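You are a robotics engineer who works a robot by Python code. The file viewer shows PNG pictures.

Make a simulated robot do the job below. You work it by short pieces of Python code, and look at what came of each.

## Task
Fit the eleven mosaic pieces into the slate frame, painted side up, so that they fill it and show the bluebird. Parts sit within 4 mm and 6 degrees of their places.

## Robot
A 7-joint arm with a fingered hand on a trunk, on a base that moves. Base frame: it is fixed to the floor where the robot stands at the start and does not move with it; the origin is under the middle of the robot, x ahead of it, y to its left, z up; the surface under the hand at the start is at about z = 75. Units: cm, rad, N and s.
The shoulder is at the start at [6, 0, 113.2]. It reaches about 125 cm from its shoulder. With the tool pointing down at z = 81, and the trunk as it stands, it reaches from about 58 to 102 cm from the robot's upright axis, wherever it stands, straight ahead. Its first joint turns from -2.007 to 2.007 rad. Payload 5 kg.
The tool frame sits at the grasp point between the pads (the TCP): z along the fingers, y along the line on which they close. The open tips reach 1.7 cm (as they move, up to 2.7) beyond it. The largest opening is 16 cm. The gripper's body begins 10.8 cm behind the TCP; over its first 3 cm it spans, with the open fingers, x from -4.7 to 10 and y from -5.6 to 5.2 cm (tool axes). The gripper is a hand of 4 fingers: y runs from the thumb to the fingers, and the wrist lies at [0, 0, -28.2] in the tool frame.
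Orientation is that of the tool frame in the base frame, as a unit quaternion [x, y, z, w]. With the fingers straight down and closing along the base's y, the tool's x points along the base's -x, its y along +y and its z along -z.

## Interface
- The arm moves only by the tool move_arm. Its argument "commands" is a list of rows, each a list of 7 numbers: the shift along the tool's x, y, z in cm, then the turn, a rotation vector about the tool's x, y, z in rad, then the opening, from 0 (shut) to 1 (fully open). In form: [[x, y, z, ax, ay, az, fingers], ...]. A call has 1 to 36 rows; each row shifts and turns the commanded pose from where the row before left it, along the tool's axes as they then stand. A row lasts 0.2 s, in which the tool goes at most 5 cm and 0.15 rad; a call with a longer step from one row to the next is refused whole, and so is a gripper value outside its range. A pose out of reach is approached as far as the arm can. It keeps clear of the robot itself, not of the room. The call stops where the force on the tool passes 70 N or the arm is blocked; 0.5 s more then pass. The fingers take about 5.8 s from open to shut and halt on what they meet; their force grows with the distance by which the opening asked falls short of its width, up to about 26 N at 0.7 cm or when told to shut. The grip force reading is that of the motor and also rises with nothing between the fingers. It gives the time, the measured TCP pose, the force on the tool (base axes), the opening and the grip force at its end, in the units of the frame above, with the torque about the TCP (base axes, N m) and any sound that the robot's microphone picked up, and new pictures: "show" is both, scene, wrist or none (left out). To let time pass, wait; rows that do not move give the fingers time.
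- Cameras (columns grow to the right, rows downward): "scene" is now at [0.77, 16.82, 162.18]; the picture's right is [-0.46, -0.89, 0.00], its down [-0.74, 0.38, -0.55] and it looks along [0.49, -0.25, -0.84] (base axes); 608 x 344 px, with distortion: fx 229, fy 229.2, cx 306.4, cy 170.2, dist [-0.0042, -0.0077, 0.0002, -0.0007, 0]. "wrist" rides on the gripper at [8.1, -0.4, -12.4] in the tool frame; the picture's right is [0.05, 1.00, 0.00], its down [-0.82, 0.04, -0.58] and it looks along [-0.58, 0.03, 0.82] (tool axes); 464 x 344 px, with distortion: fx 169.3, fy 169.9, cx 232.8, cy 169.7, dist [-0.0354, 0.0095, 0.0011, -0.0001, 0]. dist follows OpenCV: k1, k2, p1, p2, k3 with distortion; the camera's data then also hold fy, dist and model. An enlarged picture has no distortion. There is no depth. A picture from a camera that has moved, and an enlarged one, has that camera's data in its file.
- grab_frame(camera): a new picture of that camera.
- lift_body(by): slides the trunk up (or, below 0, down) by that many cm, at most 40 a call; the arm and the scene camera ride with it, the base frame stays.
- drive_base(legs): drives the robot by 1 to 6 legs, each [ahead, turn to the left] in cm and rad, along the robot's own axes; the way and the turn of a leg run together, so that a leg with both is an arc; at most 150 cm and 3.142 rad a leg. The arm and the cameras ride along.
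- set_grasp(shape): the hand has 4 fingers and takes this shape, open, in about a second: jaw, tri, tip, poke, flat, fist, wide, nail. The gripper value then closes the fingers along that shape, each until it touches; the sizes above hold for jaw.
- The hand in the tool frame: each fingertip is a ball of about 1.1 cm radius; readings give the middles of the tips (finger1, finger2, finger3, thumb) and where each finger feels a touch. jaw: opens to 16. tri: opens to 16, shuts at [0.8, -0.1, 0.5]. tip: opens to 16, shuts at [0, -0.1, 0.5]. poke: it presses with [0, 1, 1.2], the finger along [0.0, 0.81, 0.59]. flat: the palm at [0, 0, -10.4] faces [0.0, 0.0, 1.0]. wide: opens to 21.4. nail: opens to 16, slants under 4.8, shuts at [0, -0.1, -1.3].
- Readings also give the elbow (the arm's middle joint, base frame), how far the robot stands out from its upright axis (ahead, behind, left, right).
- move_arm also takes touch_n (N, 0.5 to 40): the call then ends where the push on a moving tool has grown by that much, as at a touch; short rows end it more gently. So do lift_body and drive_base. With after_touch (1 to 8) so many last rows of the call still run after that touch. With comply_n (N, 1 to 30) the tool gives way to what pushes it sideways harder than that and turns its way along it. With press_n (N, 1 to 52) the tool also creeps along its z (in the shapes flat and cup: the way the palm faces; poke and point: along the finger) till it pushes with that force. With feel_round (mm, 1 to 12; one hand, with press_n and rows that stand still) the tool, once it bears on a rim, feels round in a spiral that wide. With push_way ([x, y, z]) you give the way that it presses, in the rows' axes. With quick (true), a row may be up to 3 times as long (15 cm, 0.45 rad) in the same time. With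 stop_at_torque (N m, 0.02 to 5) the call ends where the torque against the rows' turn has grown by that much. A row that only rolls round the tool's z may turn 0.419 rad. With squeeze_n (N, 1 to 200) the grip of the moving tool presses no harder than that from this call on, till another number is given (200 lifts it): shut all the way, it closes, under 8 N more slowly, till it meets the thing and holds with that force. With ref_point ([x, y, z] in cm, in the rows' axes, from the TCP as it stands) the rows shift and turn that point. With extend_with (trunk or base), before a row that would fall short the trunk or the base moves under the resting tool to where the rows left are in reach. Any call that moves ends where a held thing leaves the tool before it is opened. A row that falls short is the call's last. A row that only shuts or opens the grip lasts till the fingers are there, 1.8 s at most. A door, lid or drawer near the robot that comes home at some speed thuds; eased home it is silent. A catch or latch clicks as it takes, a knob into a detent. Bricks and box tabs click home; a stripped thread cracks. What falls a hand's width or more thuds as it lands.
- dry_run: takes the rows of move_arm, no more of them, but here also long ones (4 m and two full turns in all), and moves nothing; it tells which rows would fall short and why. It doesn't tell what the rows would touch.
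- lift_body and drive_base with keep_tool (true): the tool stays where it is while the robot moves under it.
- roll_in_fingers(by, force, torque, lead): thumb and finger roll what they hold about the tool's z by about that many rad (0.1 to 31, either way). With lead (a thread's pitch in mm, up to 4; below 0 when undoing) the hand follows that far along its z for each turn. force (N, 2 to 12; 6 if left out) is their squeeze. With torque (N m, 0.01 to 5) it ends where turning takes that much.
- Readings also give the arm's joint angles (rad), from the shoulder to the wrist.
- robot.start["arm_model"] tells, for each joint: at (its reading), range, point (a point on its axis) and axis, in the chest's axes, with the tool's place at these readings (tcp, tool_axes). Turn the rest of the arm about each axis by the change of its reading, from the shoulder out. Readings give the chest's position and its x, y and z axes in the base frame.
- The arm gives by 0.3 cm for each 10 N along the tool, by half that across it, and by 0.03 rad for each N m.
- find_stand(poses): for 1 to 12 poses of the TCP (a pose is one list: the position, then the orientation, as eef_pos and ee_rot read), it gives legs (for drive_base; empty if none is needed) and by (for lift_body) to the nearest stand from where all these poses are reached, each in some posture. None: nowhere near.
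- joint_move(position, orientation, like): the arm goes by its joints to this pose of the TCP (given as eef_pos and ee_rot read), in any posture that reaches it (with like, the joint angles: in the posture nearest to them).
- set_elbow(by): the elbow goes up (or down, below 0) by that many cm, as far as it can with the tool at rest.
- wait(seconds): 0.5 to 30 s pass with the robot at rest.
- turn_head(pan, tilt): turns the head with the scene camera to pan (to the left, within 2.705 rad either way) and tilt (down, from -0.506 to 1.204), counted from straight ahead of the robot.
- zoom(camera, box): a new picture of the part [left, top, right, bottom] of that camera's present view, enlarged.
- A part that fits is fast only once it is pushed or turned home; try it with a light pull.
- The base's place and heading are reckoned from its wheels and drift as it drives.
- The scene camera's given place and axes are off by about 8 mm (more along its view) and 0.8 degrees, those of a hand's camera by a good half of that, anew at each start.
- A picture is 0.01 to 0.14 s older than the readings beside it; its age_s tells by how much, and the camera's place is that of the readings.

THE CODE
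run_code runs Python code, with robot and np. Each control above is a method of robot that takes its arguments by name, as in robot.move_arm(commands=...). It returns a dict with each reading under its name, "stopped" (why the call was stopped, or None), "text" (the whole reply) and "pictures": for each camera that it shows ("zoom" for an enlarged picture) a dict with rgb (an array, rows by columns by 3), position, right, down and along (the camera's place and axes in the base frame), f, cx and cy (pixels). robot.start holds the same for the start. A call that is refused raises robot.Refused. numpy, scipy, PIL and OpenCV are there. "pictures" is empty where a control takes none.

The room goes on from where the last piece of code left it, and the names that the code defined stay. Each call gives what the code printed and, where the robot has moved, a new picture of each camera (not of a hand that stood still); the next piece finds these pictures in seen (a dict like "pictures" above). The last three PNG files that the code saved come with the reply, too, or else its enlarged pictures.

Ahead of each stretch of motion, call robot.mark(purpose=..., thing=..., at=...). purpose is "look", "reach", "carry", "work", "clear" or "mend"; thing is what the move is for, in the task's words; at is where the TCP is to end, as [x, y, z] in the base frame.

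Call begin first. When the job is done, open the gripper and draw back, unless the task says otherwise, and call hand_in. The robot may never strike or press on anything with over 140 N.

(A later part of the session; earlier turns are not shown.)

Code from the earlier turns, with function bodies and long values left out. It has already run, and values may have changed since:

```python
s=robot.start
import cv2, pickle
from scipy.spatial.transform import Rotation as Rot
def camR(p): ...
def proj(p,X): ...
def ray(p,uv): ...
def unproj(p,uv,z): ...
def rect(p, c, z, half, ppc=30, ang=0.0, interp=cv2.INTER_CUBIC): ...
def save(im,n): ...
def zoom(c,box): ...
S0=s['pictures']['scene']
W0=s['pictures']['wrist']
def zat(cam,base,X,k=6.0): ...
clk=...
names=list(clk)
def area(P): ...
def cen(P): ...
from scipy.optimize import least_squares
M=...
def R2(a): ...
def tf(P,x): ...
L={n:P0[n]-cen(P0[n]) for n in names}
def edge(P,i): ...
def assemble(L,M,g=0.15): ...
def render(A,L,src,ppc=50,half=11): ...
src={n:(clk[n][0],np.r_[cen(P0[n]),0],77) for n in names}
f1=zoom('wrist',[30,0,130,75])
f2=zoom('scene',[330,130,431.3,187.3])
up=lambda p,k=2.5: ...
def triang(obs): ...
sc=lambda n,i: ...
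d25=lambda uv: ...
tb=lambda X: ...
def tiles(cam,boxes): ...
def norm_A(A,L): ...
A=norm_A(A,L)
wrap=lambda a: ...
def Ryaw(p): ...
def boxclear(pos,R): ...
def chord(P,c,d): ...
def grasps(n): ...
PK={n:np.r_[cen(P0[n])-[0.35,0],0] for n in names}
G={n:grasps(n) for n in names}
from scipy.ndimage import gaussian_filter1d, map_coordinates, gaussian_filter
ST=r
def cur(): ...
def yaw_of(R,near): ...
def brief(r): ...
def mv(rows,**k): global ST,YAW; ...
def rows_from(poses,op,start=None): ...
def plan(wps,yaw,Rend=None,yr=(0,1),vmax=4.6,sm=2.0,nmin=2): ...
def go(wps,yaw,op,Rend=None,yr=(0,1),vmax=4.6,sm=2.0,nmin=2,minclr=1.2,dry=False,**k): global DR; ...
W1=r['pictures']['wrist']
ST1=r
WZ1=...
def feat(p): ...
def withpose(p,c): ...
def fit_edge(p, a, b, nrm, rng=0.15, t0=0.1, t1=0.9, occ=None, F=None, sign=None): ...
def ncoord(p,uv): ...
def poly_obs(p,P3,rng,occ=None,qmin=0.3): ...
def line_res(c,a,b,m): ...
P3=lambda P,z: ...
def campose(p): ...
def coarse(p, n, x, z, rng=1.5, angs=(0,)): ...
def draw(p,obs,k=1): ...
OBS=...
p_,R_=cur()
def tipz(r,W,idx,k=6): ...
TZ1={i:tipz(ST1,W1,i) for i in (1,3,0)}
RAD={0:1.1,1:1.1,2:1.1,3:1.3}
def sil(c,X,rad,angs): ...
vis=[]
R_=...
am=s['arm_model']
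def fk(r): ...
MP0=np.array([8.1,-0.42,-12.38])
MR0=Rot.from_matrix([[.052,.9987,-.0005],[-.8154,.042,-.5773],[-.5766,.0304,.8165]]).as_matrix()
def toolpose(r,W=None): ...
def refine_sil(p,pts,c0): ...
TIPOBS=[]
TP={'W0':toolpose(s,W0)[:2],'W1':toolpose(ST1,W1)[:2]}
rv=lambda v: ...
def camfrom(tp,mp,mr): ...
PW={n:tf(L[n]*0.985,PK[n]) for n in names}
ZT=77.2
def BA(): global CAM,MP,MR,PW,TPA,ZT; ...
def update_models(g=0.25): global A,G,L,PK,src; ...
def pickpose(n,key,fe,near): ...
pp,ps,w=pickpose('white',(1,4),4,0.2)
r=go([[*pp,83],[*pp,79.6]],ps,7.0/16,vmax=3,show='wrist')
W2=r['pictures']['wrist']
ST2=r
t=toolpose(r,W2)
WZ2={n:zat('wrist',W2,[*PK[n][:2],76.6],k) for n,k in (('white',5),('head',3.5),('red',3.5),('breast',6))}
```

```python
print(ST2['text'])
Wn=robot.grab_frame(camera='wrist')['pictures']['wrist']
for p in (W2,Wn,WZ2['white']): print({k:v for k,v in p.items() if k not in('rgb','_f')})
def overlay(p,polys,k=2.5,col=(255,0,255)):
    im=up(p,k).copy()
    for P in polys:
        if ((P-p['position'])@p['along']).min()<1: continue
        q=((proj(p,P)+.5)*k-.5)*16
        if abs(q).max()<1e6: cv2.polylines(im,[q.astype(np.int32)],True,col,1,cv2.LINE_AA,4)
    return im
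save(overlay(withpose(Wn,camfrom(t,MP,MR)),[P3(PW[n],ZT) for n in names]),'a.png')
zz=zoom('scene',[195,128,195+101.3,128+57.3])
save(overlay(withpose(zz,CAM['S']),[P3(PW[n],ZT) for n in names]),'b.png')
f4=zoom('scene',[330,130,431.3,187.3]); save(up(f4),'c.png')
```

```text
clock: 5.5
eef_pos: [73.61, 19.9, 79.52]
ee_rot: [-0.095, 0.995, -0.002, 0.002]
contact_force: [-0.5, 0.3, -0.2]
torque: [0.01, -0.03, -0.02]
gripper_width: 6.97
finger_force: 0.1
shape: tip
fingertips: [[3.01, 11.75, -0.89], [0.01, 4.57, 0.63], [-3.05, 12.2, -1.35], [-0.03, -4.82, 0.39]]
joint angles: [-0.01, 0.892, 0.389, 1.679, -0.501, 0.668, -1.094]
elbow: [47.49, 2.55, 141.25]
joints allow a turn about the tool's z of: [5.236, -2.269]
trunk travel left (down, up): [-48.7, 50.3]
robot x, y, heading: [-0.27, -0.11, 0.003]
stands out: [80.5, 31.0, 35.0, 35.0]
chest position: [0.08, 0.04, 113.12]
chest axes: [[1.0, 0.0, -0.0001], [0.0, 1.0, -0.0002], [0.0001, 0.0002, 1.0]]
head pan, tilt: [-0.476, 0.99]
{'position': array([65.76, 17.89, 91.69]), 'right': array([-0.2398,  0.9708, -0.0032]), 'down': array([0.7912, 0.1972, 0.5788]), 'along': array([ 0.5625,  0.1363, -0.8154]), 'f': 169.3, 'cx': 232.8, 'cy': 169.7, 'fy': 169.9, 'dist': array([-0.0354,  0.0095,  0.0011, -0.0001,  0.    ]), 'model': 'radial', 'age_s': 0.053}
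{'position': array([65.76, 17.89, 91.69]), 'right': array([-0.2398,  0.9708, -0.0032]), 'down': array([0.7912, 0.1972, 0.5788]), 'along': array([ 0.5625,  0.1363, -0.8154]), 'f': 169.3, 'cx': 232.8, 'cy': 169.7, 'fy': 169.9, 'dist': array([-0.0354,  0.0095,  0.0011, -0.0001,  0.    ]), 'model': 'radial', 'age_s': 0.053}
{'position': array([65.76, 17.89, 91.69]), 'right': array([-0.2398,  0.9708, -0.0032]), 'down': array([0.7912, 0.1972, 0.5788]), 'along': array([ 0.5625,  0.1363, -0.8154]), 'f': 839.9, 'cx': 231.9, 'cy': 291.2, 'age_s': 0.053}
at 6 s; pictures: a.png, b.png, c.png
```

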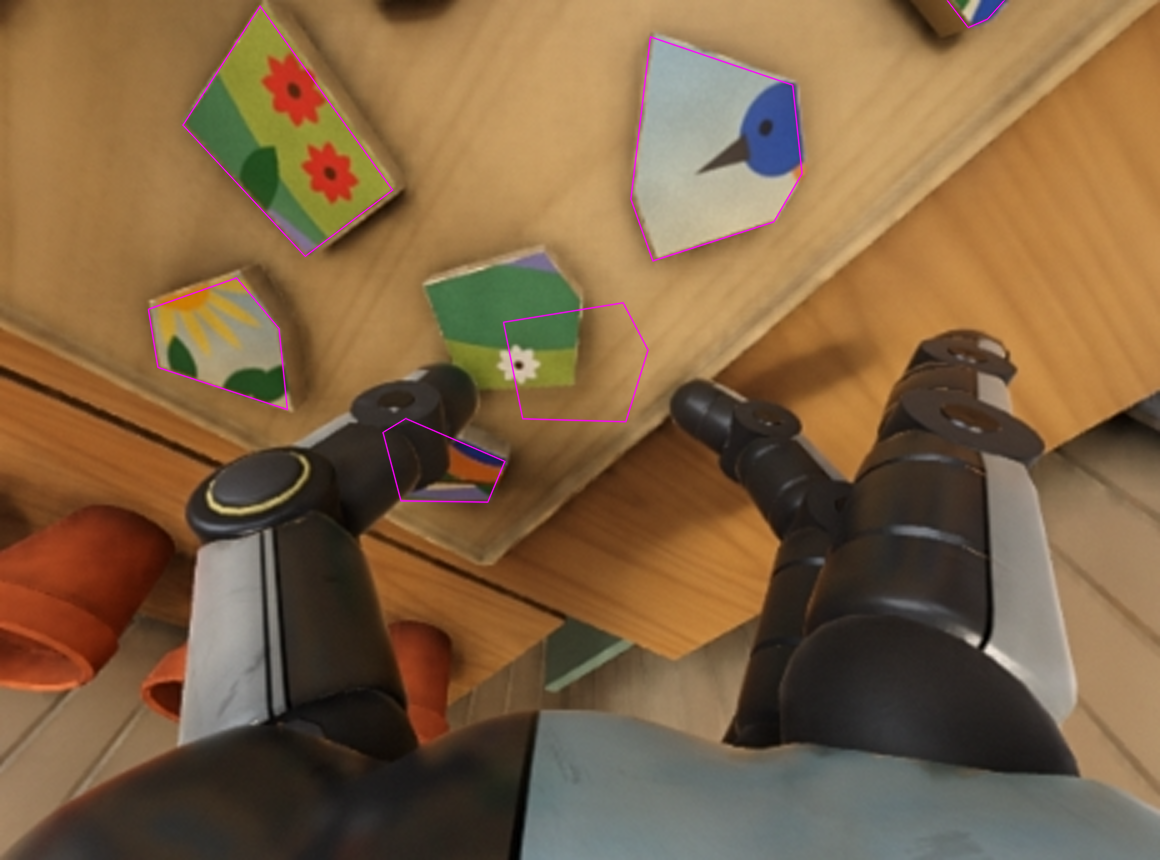

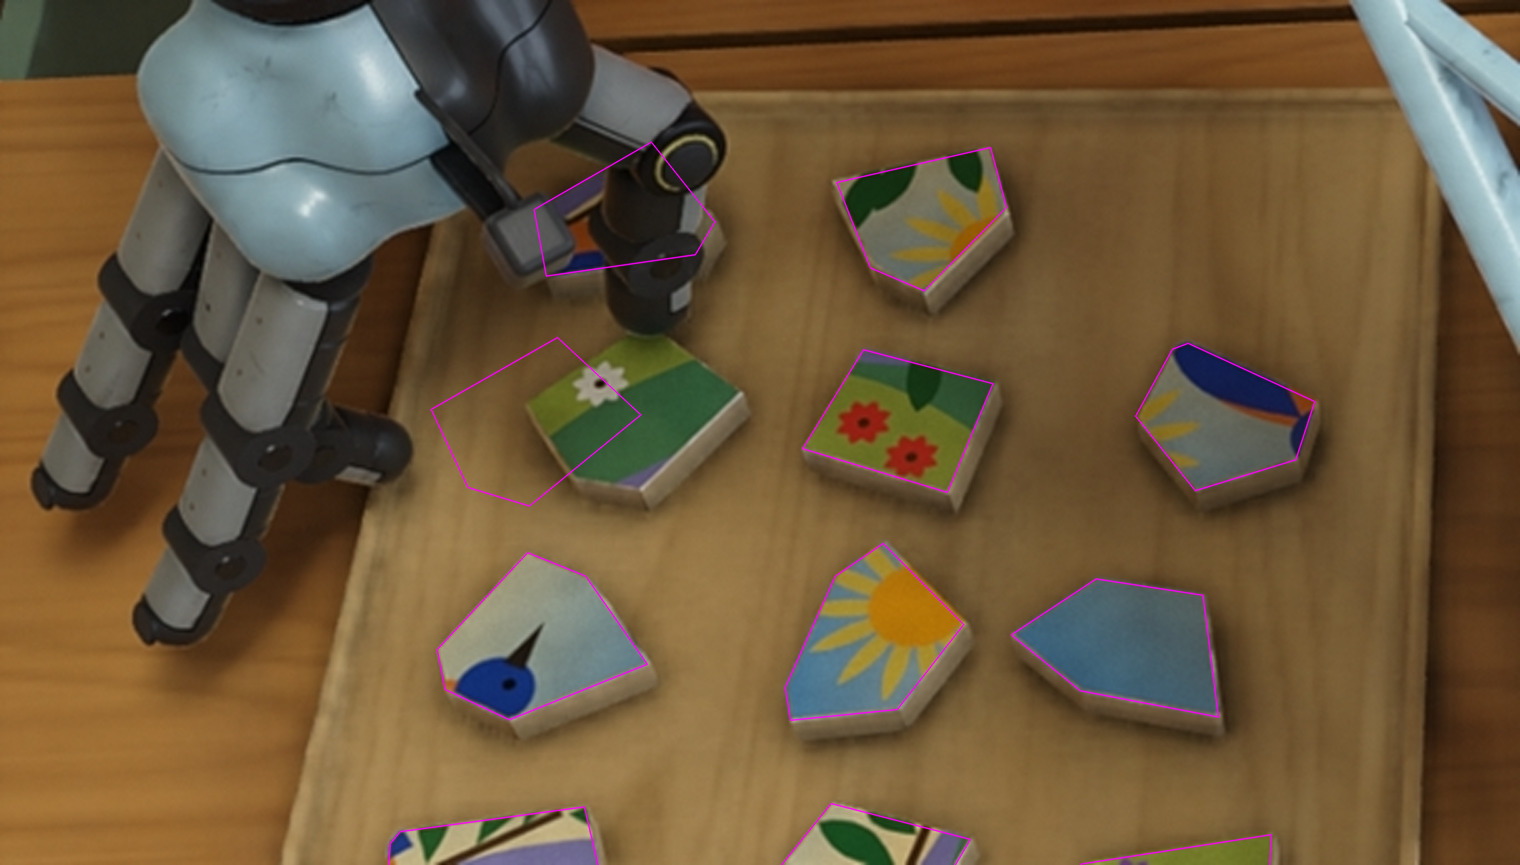

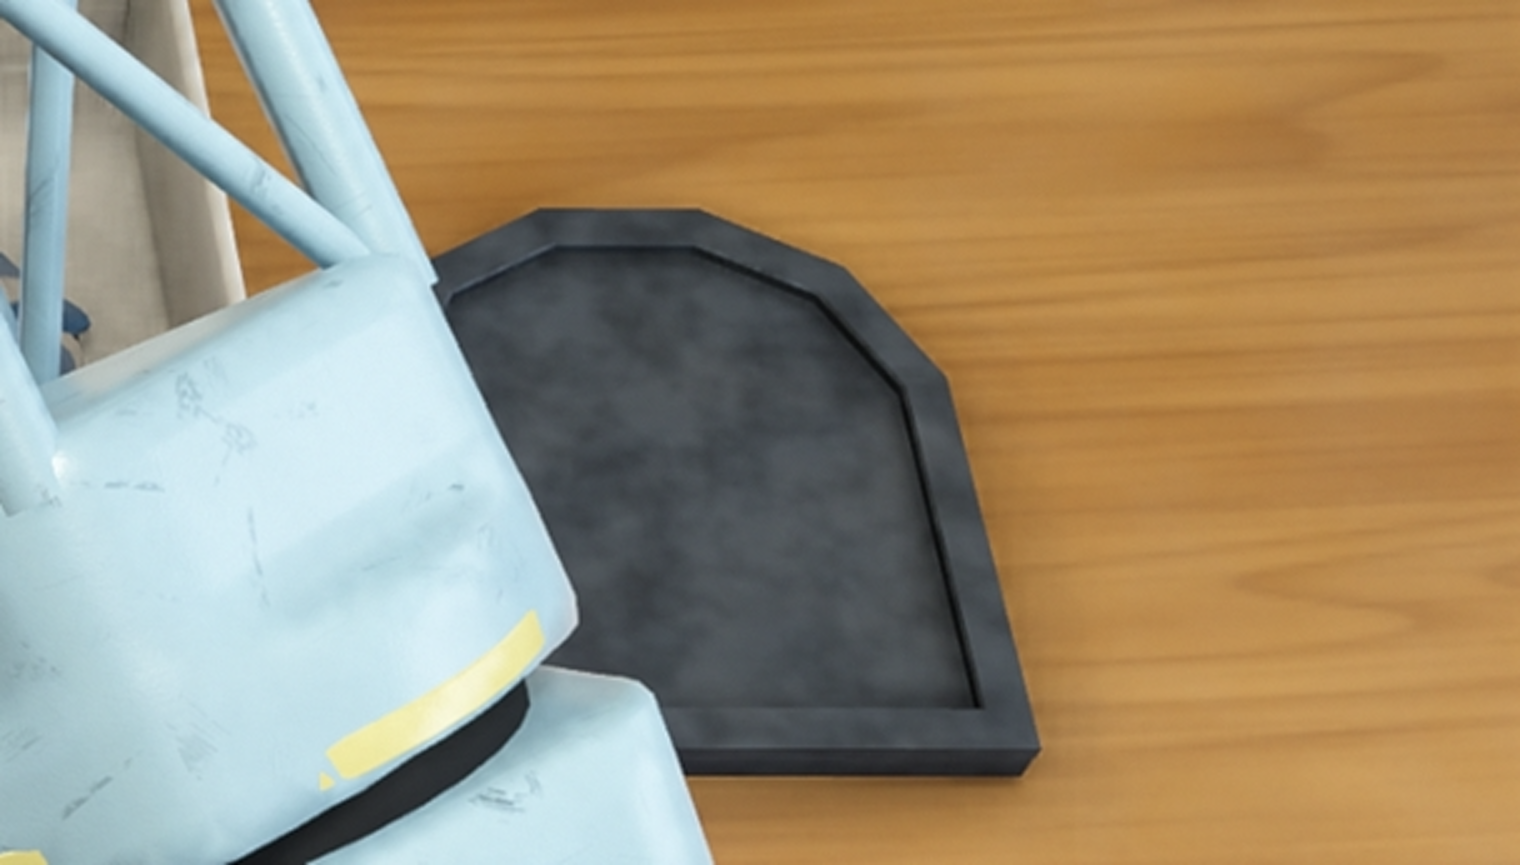

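```python
print(ST1['fingertips'])
def occluder(r,tp,cam):
    tips=np.array(r['fingertips']); caps=[]
    for i,sg in((1,1),(3,-1)):
        caps+=[(tips[i]+k*np.array([0,sg*0.55,-0.8]),RAD[i]+0.22+0.1*k) for k in np.arange(0,7,0.7)]
    for i in (0,2):
        caps+=[(q,1.7) for q in np.linspace(tips[i],(tips[i][0],4.3,-11),12)]
    C=np.array([tp[0]+tp[1]@c for c,_ in caps])-cam[0]; rad=np.array([x for _,x in caps])
    def occ(X):
        d=X-cam[0]; d/=np.linalg.norm(d,axis=1)[:,None]
        return (np.linalg.norm(np.cross(d[:,None],C[None]),axis=-1)<rad).any(1)
    return occ
def zpoly(cam,base,P,mg=0.35,kmax=6):
    c=P.mean(0); Q=c+(P-c)*(1+mg/2); U=proj(base,Q); H,W=base['rgb'].shape[:2]
    lo=np.clip(U.min(0),0,[W,H]); hi=np.clip(U.max(0),0,[W,H]); k=min(kmax,W/max(hi[0]-lo[0],1),H/max(hi[1]-lo[1],1)); m=(lo+hi)/2
    w,h=W/k,H/k; l=min(max(m[0]-w/2,0),W-w); t=min(max(m[1]-h/2,0),H-h)
    return withpose(zoom(cam,[l,t,l+w,t+h]),(base['position'],camR(base)))
TP['W2']=t[:2]; c2=camfrom(t,MP,MR); B2=withpose(Wn,c2); occ=occluder(ST2,t,c2); vis=[]
for n in ('red','head','leafsun'):
    p=zpoly('wrist',B2,P3(PW[n],ZT)); ob=poly_obs(p,P3(PW[n],ZT),0.3,occ); OBS+=[('W2',n,m) for m in ob]; vis.append(draw(p,ob)[:340])
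BA(); update_models()
B2=withpose(Wn,CAM['W2'])
x,q=coarse(B2,'white',PK['white']+[-1.3,-3,0],ZT,1.5,np.arange(-0.3,0.3,0.02)); print(x,q)
pw=zpoly('wrist',B2,P3(tf(L['white'],x),ZT),0.5)
def fit_planar(p,n,x,z,occ=None,rngs=(0.25,0.08)):
    c=campose(p)
    for rg in rngs:
        ob=poly_obs(p,P3(tf(L[n],x),z),rg,occ); x0=x
        f=lambda x:np.concatenate([line_res(c,*edge(P3(tf(L[n],x),z),m['i']),m) for m in ob]+[(x-x0)*0.3])
        rr=least_squares(f,x,loss='soft_l1',f_scale=0.7); x=rr.x
    return x,ob,rr.fun[:-3]
x,ob,e=fit_planar(pw,'white',x,ZT,occ); print(x,e.round(1)); XW=x
vis.append(draw(pw,ob)[:340]); save(np.hstack(vis),'a.png')
def grow(P,d):
    out=[]
    for i in range(len(P)):
        e0=P[i]-P[i-1]; e1=P[(i+1)%len(P)]-P[i]; n0=np.array([-e0[1],e0[0]])/np.linalg.norm(e0); n1=np.array([-e1[1],e1[0]])/np.linalg.norm(e1)
        out.append(P[i]+d*(n0+n1)/(1+n0@n1))
    return np.array(out)
p=zat('wrist',B2,[*PW['red'][3],76.3],6); p=withpose(p,CAM['W2'])
im1=overlay(p,[P3(PW['red'],ZT),P3(grow(PW['red'],0.05),ZT-1.2)],2)
p=withpose(WZ1['breast'],CAM['W1'])
im2=overlay(p,[P3(PW['breast'],ZT),P3(grow(PW['breast'],0.05),ZT-1.2)],5)[400:400+im1.shape[0],850:1780]
save(np.hstack([im1,im2]),'b.png')
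```

```text
[[2.98, 12.18, -1.22], [0.01, 4.57, 0.63], [-3.05, 12.2, -1.35], [-0.03, -4.82, 0.39]]
px rms 0.521661448768643 0.11118932200843229 tips [ 0.05  0.03  0.    0.01 -0.05 -0.04 -0.01 -0.    0.01  0.01  0.02 -0.01
 -0.  ]
mount [ 0.1158  0.2535 -0.0966 -0.0016  0.0021  0.0068] scene [-0.5408  0.264   0.9038  0.0063  0.0028  0.0043] ZT 76.76475849032454 sd [0.0831 0.0364 0.1017 0.0016 0.0016 0.002  0.195  0.2691 0.261  0.002
 0.0025 0.002  0.1254]
[[ 0.0058  0.0309  0.0248  0.0005  0.0006 -0.0004]
 [-0.0254 -0.026  -0.0249 -0.0005 -0.0008  0.    ]
 [ 0.0233 -0.0097 -0.0049 -0.      0.0001  0.0004]]
rms 0.03743740757962514 [0.06 0.05 0.06 0.02 0.07 0.05 0.06 0.02 0.04 0.1  0.02 0.01 0.07 0.03
 0.09 0.07 0.09 0.08 0.03 0.02]
size [17.39577693 15.70796867]
[72.48129621 16.90604865  0.1       ] 0.9468645
[72.49851086 16.91943784  0.09198582] [-0.   0.8 -1.2 -1.2 -0.4  0.6  1.2 -2.2 -0.7 -1.5]
at 6 s; pictures: a.png, b.png
```

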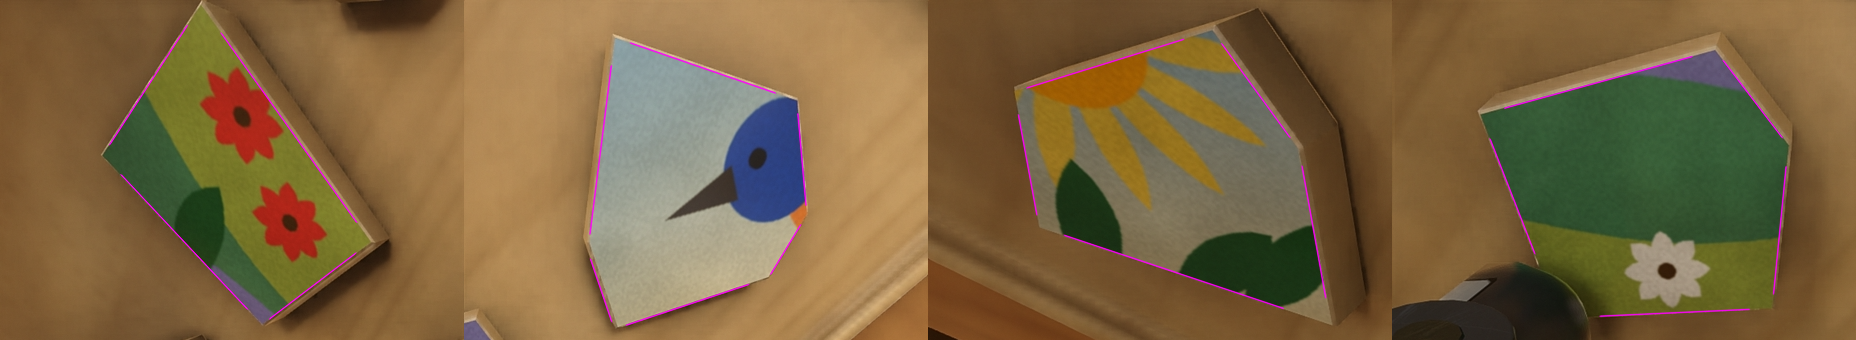

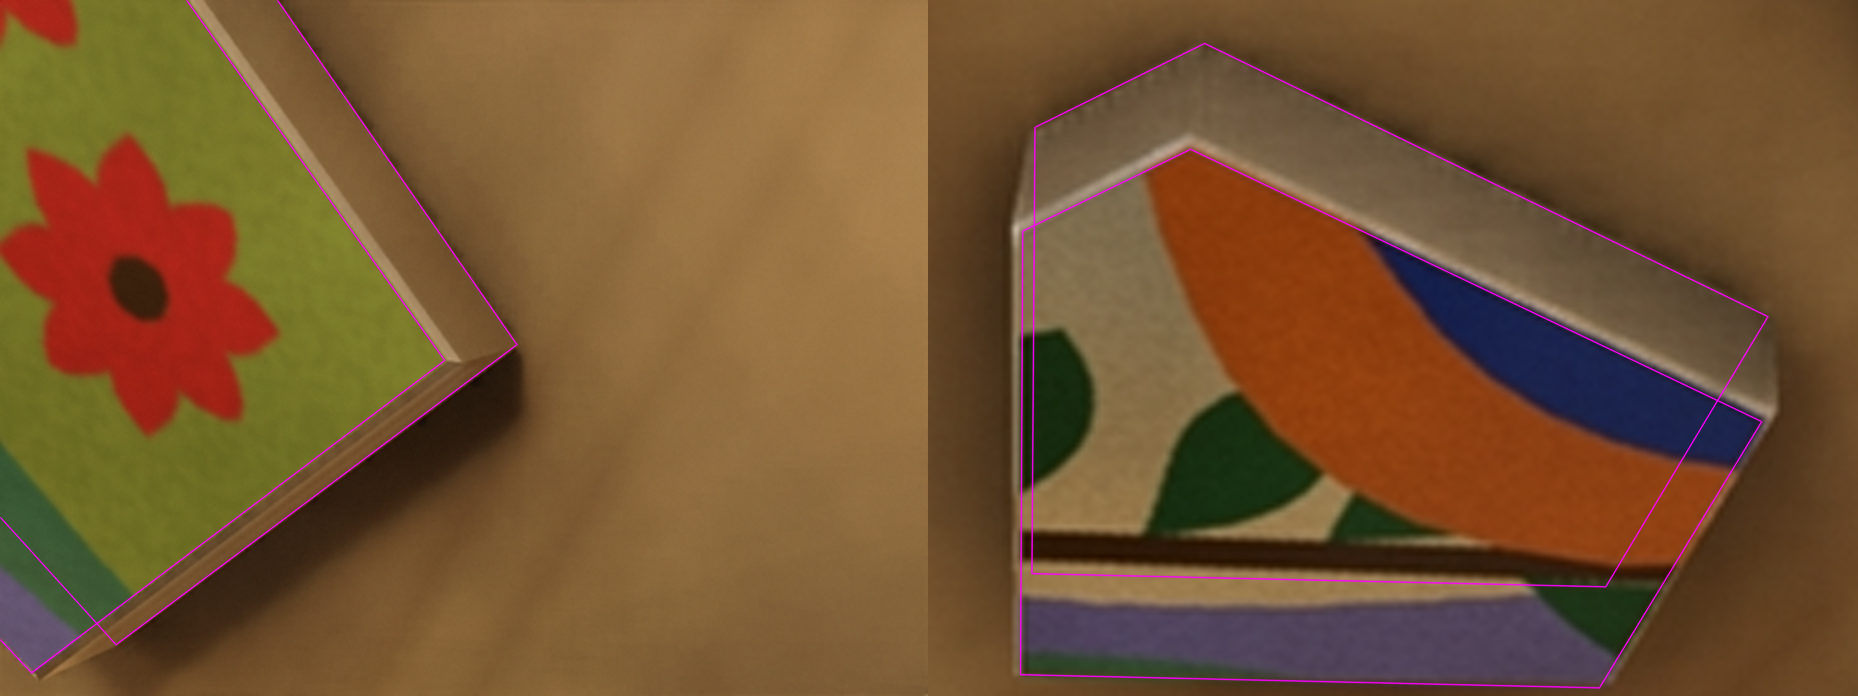

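```python
def reshape_from(p,n,x,z,ob):
    c=campose(p); V0=L[n].copy()
    f=lambda v:np.concatenate([line_res(c,*edge(P3(tf(v.reshape(-1,2),x),z),m['i']),m) for m in ob]+[(v-V0.ravel())*12])
    return least_squares(f,V0.ravel()).x.reshape(-1,2)
Lw=reshape_from(pw,'white',XW,ZT,ob); print((Lw-L['white']).round(3)); L['white']=Lw; PK['white']=XW
F4=withpose(f4,CAM['S']); F1=withpose(f1,CAM['W0']); F2=withpose(f2,CAM['S'])
print(triang([(F4,d25((538,209))),(F1,d25((413,208)))]),triang([(F4,d25((557,243))),(F1,d25((372,66)))]))
zr=76.3
O=unproj(F4,d25([(538,209),(698,209),(846,266),(948,376),(1041,749),(680,749)]),zr); I=unproj(F4,d25([(557,243),(696,243),(818,291),(907,388),(985,708),(680,708)]),zr)
d=O[5]-O[4]; an=np.arctan2(d[1],d[0])-np.pi/2; print(an)
c=(O[0]+O[1])[:2]/2
print(((O[:,:2]-c)@R2(an)).round(2),((I[:,:2]-c)@R2(an)).round(2))
for z_ in (74.9,75,75.1,75.2): print(z_,(unproj(F4,d25((1021,776)),z_)[0]-O[4]).round(2))
save(np.clip(up(f4['rgb'][70:170,200:390],8)*1.9,0,255),'a.png')
```

```text
[[-0.004  0.029]
 [-0.014 -0.029]
 [ 0.    -0.024]
 [ 0.02  -0.018]
 [-0.049  0.012]]
(array([ 50.78621494, -41.19466553,  76.57605231]), [array([-0.1,  0.1]), array([-0.5, -0. ])]) (array([ 49.40341932, -41.02542441,  76.48446655]), [array([ 0.2, -0.2]), array([0.9, 0. ])])
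-0.47104245911323694
[[  0.     2.61]
 [ -0.    -2.61]
 [ -2.37  -7.  ]
 [ -6.8   -9.38]
 [-20.48  -9.29]
 [-20.48   1.33]] [[ -1.42   2.2 ]
 [ -1.42  -2.31]
 [ -3.4   -5.9 ]
 [ -7.27  -7.99]
 [-19.07  -7.94]
 [-19.07   1.1 ]]
74.9 [-0.03  0.17 -1.4 ]
75 [-0.06  0.24 -1.3 ]
75.1 [-0.09  0.31 -1.2 ]
75.2 [-0.12  0.38 -1.1 ]
at 6 s; pictures: a.png
```

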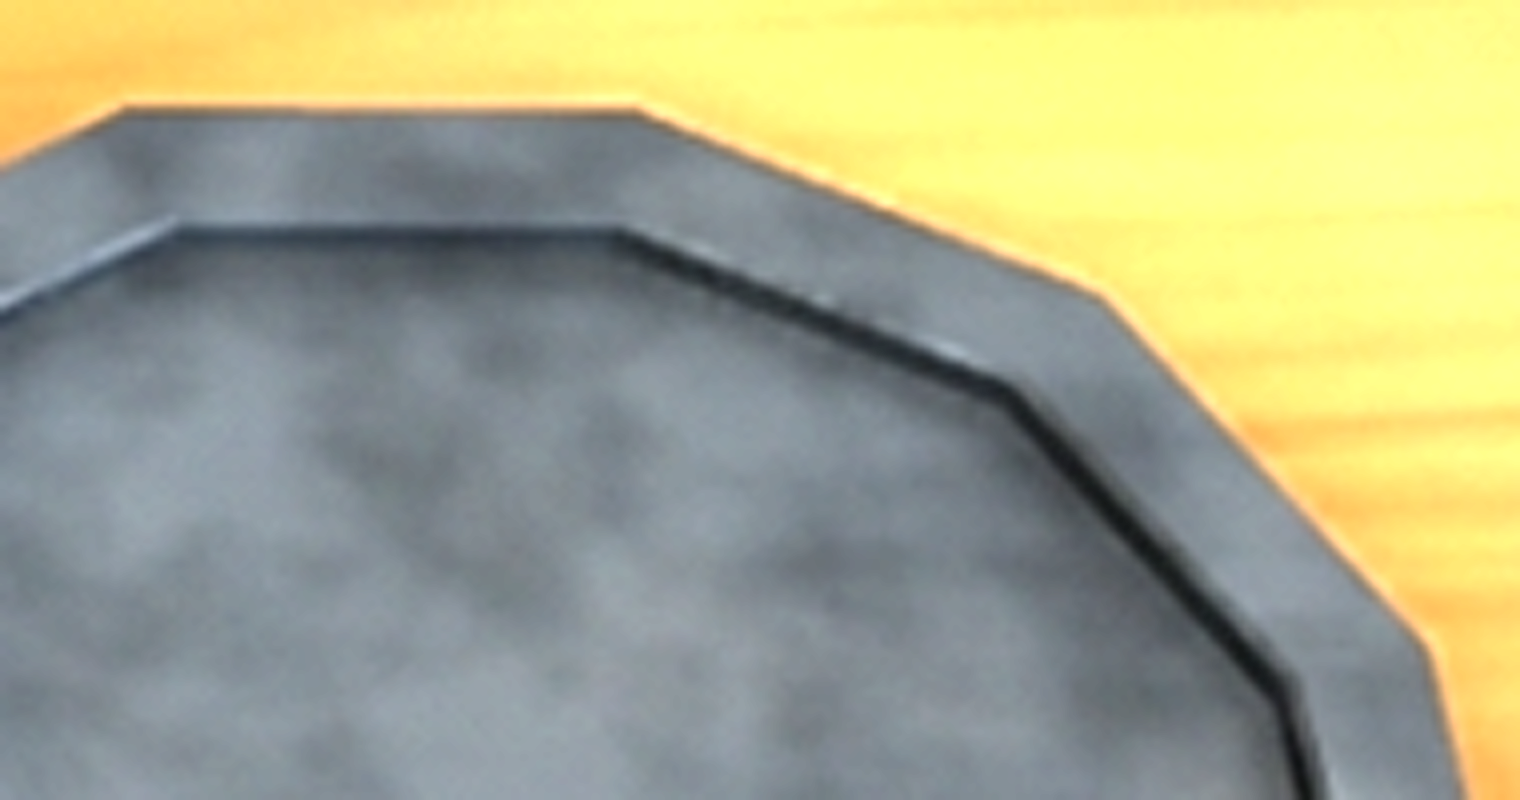

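```python
EST=None
def cur():
    if EST is not None and EST[2] is ST: return EST[0].copy(),EST[1].copy()
    return toolpose(ST,ST['pictures'].get('wrist'))[:2]
def setest(tp):
    global EST; EST=(tp[0],tp[1],ST)
setest(TPA['W2']); G['white']=grasps('white')
pp,ps,w=pickpose('white',(1,4),4,0.2); print(pp,ps,w)
ZG=ZT-1.2+0.3+1.7
robot.mark(purpose='reach',thing='mosaic piece with the white flower',at=[*map(float,pp),float(ZG)])
r=go([[*pp,79.4],[*pp,ZG]],ps,7.0/16,vmax=1.5,sm=0.4,show='wrist')
def look():
    W=robot.grab_frame(camera='wrist')['pictures']['wrist']; t=toolpose(ST,W)[:2]; c=camfrom(t,MP,MR)
    return withpose(W,c),t,c,occluder(ST,t,c)
def pose3(x,z): return (np.r_[x[:2],z],rv([0,0,x[2]]))
def app(T,P): return (P3(P,0) if P.shape[1]==2 else P)@T[1].T+T[0]
def mul(a,b): return (a[0]+a[1]@b[0],a[1]@b[1])
def inv(a): return (-a[1].T@a[0],a[1].T)
def fit6(p,n,T,occ=None,rngs=(0.3,0.1,0.05),wt=10,wz=0.3):
    c=campose(p); T0=T; x=np.zeros(6); mk=lambda x:(T0[0]+x[:3],rv(x[3:])@T0[1])
    for rg in rngs:
        ob=poly_obs(p,app(mk(x),L[n]),rg,occ)
        f=lambda x:np.concatenate([line_res(c,*edge(app(mk(x),L[n]),m['i']),m) for m in ob]+[x*[.3,.3,wz,wt,wt,1]])
        rr=least_squares(f,x,loss='soft_l1',f_scale=0.7,x_scale=[1,1,1,.1,.1,.1]); x=rr.x
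    return mk(x),ob,rr.fun[:-6]
def showrel(T,t):
    h=mul(inv(t),T); print('  in tool: pos',h[0].round(3),'normal',h[1][:2,2].round(3),'yaw %.4f'%np.arctan2(h[1][1,0],-h[1][0,0])); return h
B,t,c,occ=look(); T=pose3(PK['white'],ZT); p=zpoly('wrist',B,app(T,L['white']),0.7)
T,ob,e=fit6(p,'white',T,occ,wt=500); print(t[0],T[0],e.round(1)); H0=showrel(T,t); print('grasp centre in tool',app(H0,G['white'][(1,4)]['c'][None]))
PRE=(p,T,t)
save(draw(p,ob,2),'a.png')
```

```text
[72.6418903  16.96356409] 0.2839720330206939 5.186652176859147
rows 5 box clearance 23.2
t 7.1 pos [72.69, 16.82, 77.8] yaw 0.2829 zaxis [-0.0003  0.002 ] F [-0.1, 0.1, 0.0] w 6.97 ff 0.1 stop None
   tips [0.01, 4.57, 0.63] [-0.03, -4.82, 0.39] q [0.044, 0.904, 0.398, 1.723, -0.541, 0.627, -1.192] chest [0.08, 0.02, 113.12] {"joints allow a turn about the tool's z of": [5.411, -2.269]}
[72.69837124 16.78907908 77.66193616] [72.4502398  16.8986529  76.85022571] [-0.  -0.1 -0.   0.2 -0.1 -0.1  0.4 -0.1 -0.2  0. ]
  in tool: pos [0.207 0.173 0.812] normal [0.    0.002] yaw -0.1928
grasp centre in tool [[0.05705559 0.17508425 0.81211254]]
at 7 s; pictures: scene, wrist, a.png
```

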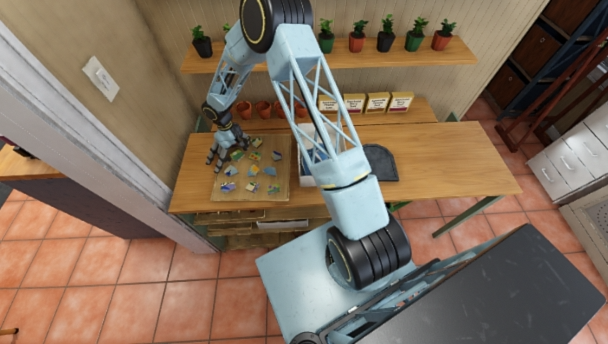

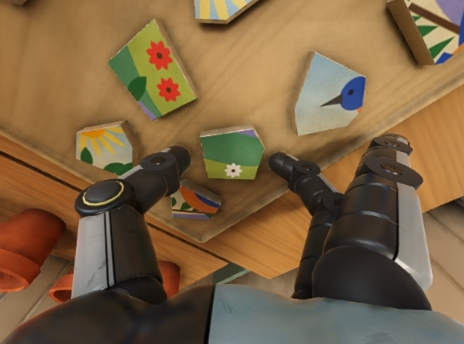

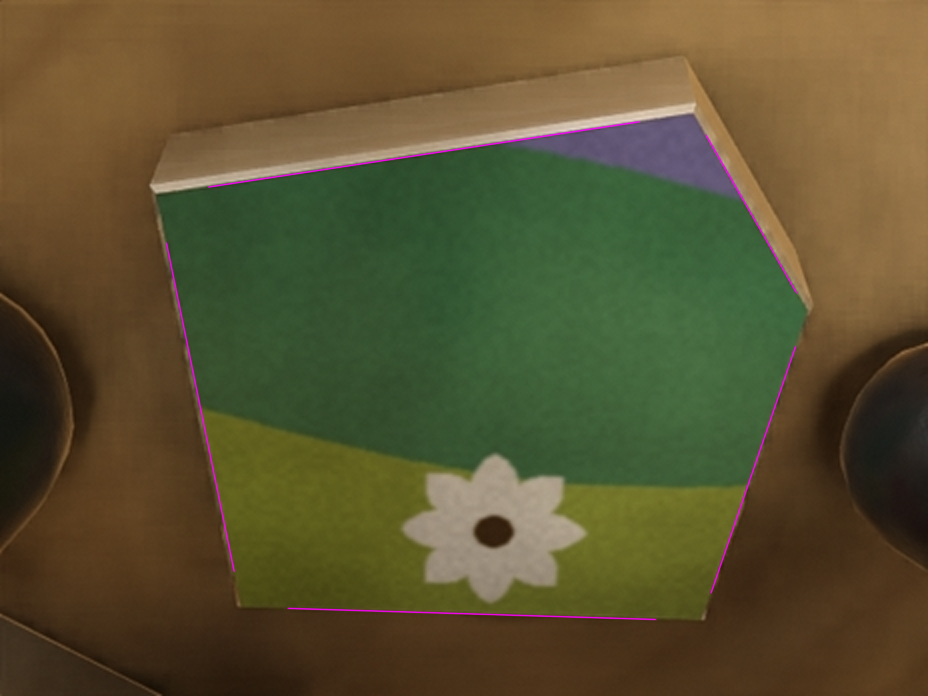

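```python
r=mv([[0.03,0.15,0,0,0,0,0.0],[0,0,0,0,0,0,0.0],[0,0,0,0,0,0,0.0]],squeeze_n=8)
B,t,c,occ=look(); T=mul(t,H0); p=zpoly('wrist',B,app(T,L['white']),0.7)
T,ob,e=fit6(p,'white',T,occ); print(t[0],T[0],e.round(1)); H1=showrel(T,t)
save(draw(p,ob,2),'a.png')
```

```text
t 8.2 pos [72.63, 17.02, 77.69] yaw 0.2829 zaxis [-0.0003  0.002 ] F [0.5, -1.0, 1.1] w 4.83 ff 5.7 stop None
   tips [-0.02, 3.49, 0.57] [-0.02, -3.71, 0.37] q [0.04, 0.901, 0.398, 1.724, -0.541, 0.627, -1.189] chest [0.08, 0.03, 113.12] {'mean force': [0.03, 0.01, 0.28], 'touch': [None, [0.09, 2.57, 0.86], None, [0.08, -2.77, 0.87]], "joints allow a turn about the tool's z of": [5.411, -2.269]}
[72.63066327 16.99507893 77.71988179] [72.51234038 16.89335445 76.79870827] [-0.   0.  -0.1  0.   0.  -0.   0.  -0.   0.  -0. ]
  in tool: pos [ 0.143 -0.066  0.921] normal [0.003 0.002] yaw -0.1925
at 8 s; pictures: scene, wrist, a.png
```

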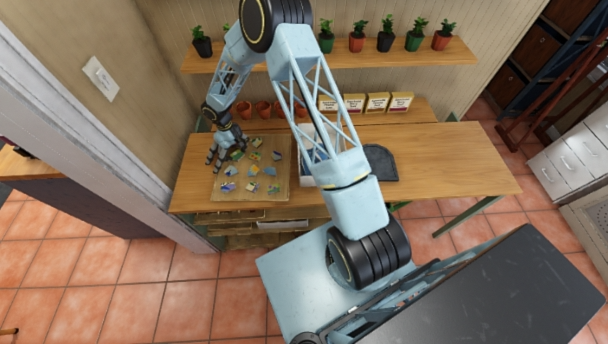

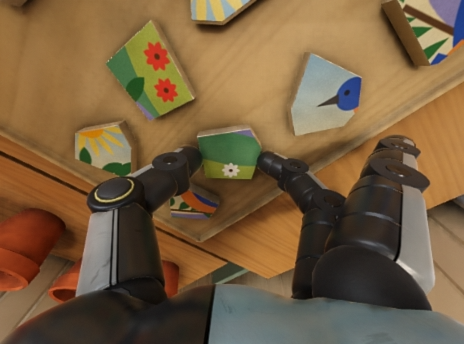

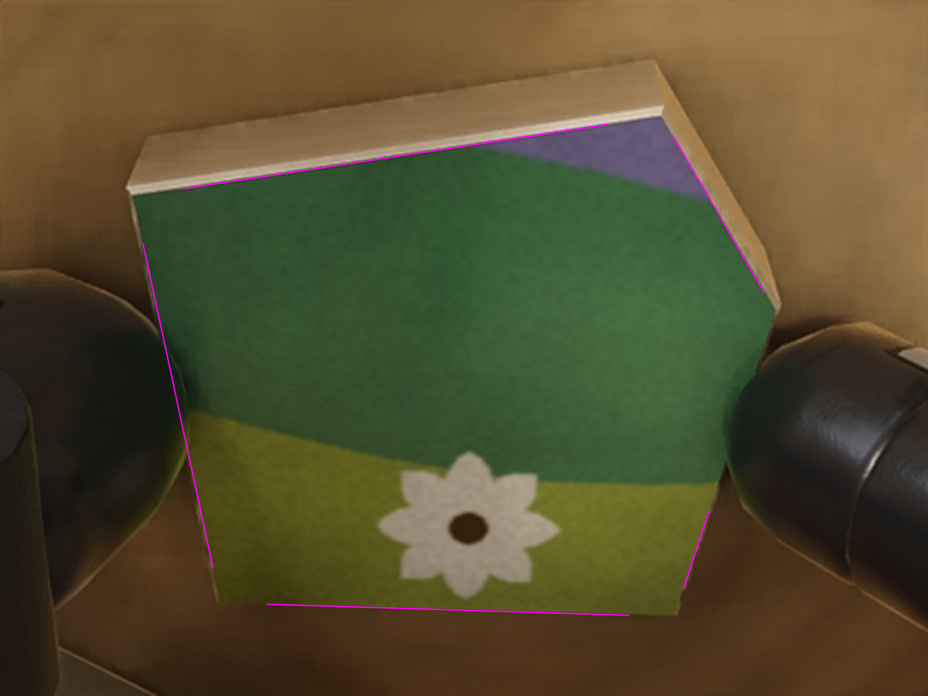

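```python
L['white']=reshape_from(PRE[0],'white',np.r_[PRE[1][0][:2],np.arctan2(PRE[1][1][1,0],PRE[1][1][0,0])],PRE[1][0][2],poly_obs(PRE[0],app(PRE[1],L['white']),0.05))
zr=76.55
O=unproj(F4,d25([(538,209),(698,209),(846,266),(948,376),(1041,749),(680,749)]),zr)
d=O[5]-O[4]; an=np.arctan2(d[1],d[0])-np.pi/2; c_=(O[0]+O[1])[:2]/2
FR=np.r_[c_+R2(an)@[-10.21,0],an]; print(FR)
tgt=tf(A['white'][:2],FR)
robot.mark(purpose='carry',thing='mosaic piece with the white flower',at=[*map(float,tgt),78.2])
r=mv([[0,0,-0.5,0,0,0,0.0],[0,0,-0.8,0,0,0,0.0],[0,0,-0.8,0,0,0,0.0]])
B,t,c,occ=look(); T=mul(t,H1); p=zpoly('wrist',B,app(T,L['white']),0.7)
T,ob,e=fit6(p,'white',T,occ); print(t[0],T[0],e.round(1)); H2=showrel(T,t)
save(draw(p,ob,2),'a.png')
```

```text
[ 40.52609761 -38.91706286  -0.47104246]
t 9.3 pos [72.65, 16.99, 79.81] yaw 0.2829 zaxis [-0.0003  0.002 ] F [-0.2, -0.5, -0.5] w 3.37 ff 0.0 stop stopped in row 3: the held thing left the tool; the commanded pose is now the measured one
   tips [0.05, 2.44, 0.59] [0.06, -2.83, 0.29] q [0.051, 0.873, 0.414, 1.73, -0.527, 0.653, -1.199] chest [0.1, 0.04, 113.11] {"joints allow a turn about the tool's z of": [5.411, -2.269], 'stopped in row 3': 'the held thing left the tool; the commanded pose is now the measured one'}
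[72.58117677 17.00056296 79.75614512] [72.52690329 16.8480799  78.84624658] [ 0. -0.]
  in tool: pos [ 0.095 -0.133  0.91 ] normal [0.003 0.002] yaw -0.1779
at 10 s; pictures: scene, wrist, a.png
```

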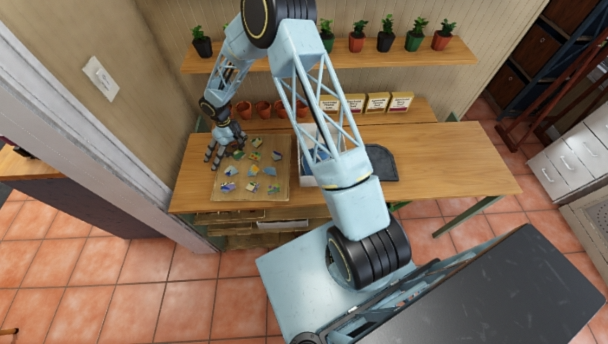

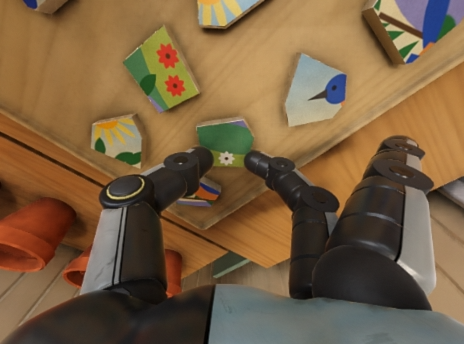

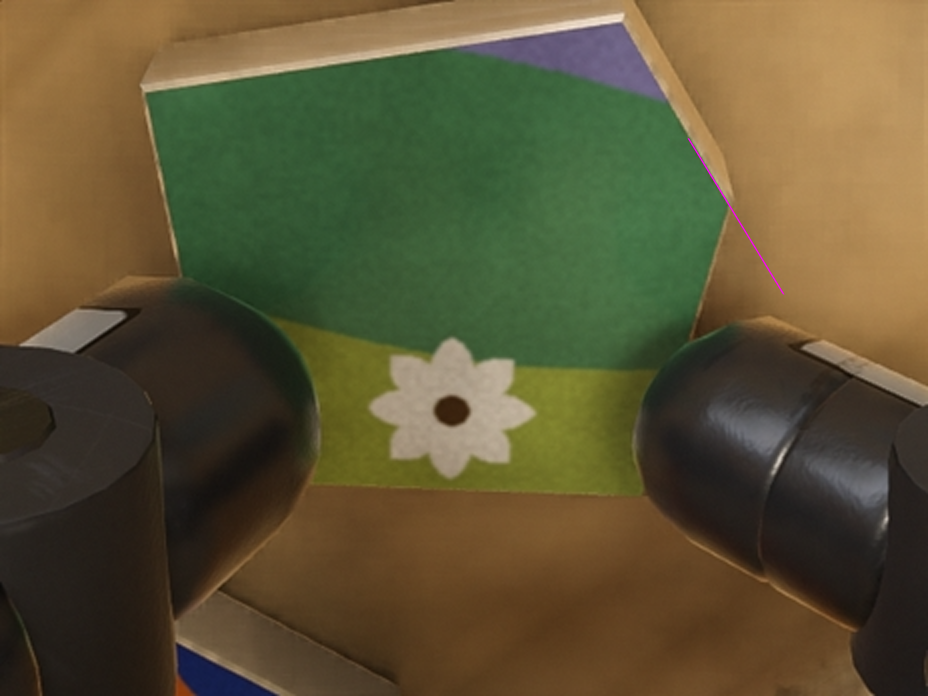

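```python
robot.mark(purpose='mend',thing='mosaic piece with the white flower',at=[72.6,17.0,77.0])
ST=robot.set_grasp(shape='nail'); brief(ST)
r=mv([[0,0,0,0,0,0,4.8/16]]*3); print(r['fingertips'])
B,t,c,occ=look()
NZ={i:tipz(ST,B,i,5) for i in (1,3)}
save(np.hstack([up(NZ[3],1.8),up(NZ[1],1.8)]),'a.png')
zz=zoom('scene',[185,110,185+101.3,110+57.3]); save(up(zz['rgb'][130:340,130:450],5),'b.png'); NS=zz
```

```text
t 10.5 pos [72.65, 16.97, 79.81] yaw 0.2829 zaxis [-0.0003  0.002 ] F [-0.3, -0.7, -0.5] w 15.88 ff 0.0 stop None
   tips [0.0, 8.65, 0.74] [-0.03, -8.82, 0.56] q [0.051, 0.873, 0.414, 1.73, -0.527, 0.653, -1.199] chest [0.08, 0.03, 113.12] {}
t 13.9 pos [72.65, 16.97, 79.8] yaw 0.2829 zaxis [-0.0003  0.002 ] F [-0.6, 0.4, -0.1] w 4.87 ff 0.1 stop None
   tips [0.06, 3.4, -1.21] [-0.02, -3.54, -1.38] q [0.051, 0.873, 0.414, 1.73, -0.527, 0.653, -1.199] chest [0.08, 0.03, 113.12] {'mean force': [-0.11, -0.05, -0.04], "joints allow a turn about the tool's z of": [5.411, -2.269]}
[[2.94, 12.4, -1.47], [0.06, 3.4, -1.21], [-2.96, 12.36, -1.42], [-0.02, -3.54, -1.38]]
at 14 s; pictures: scene, wrist, a.png, b.png
```

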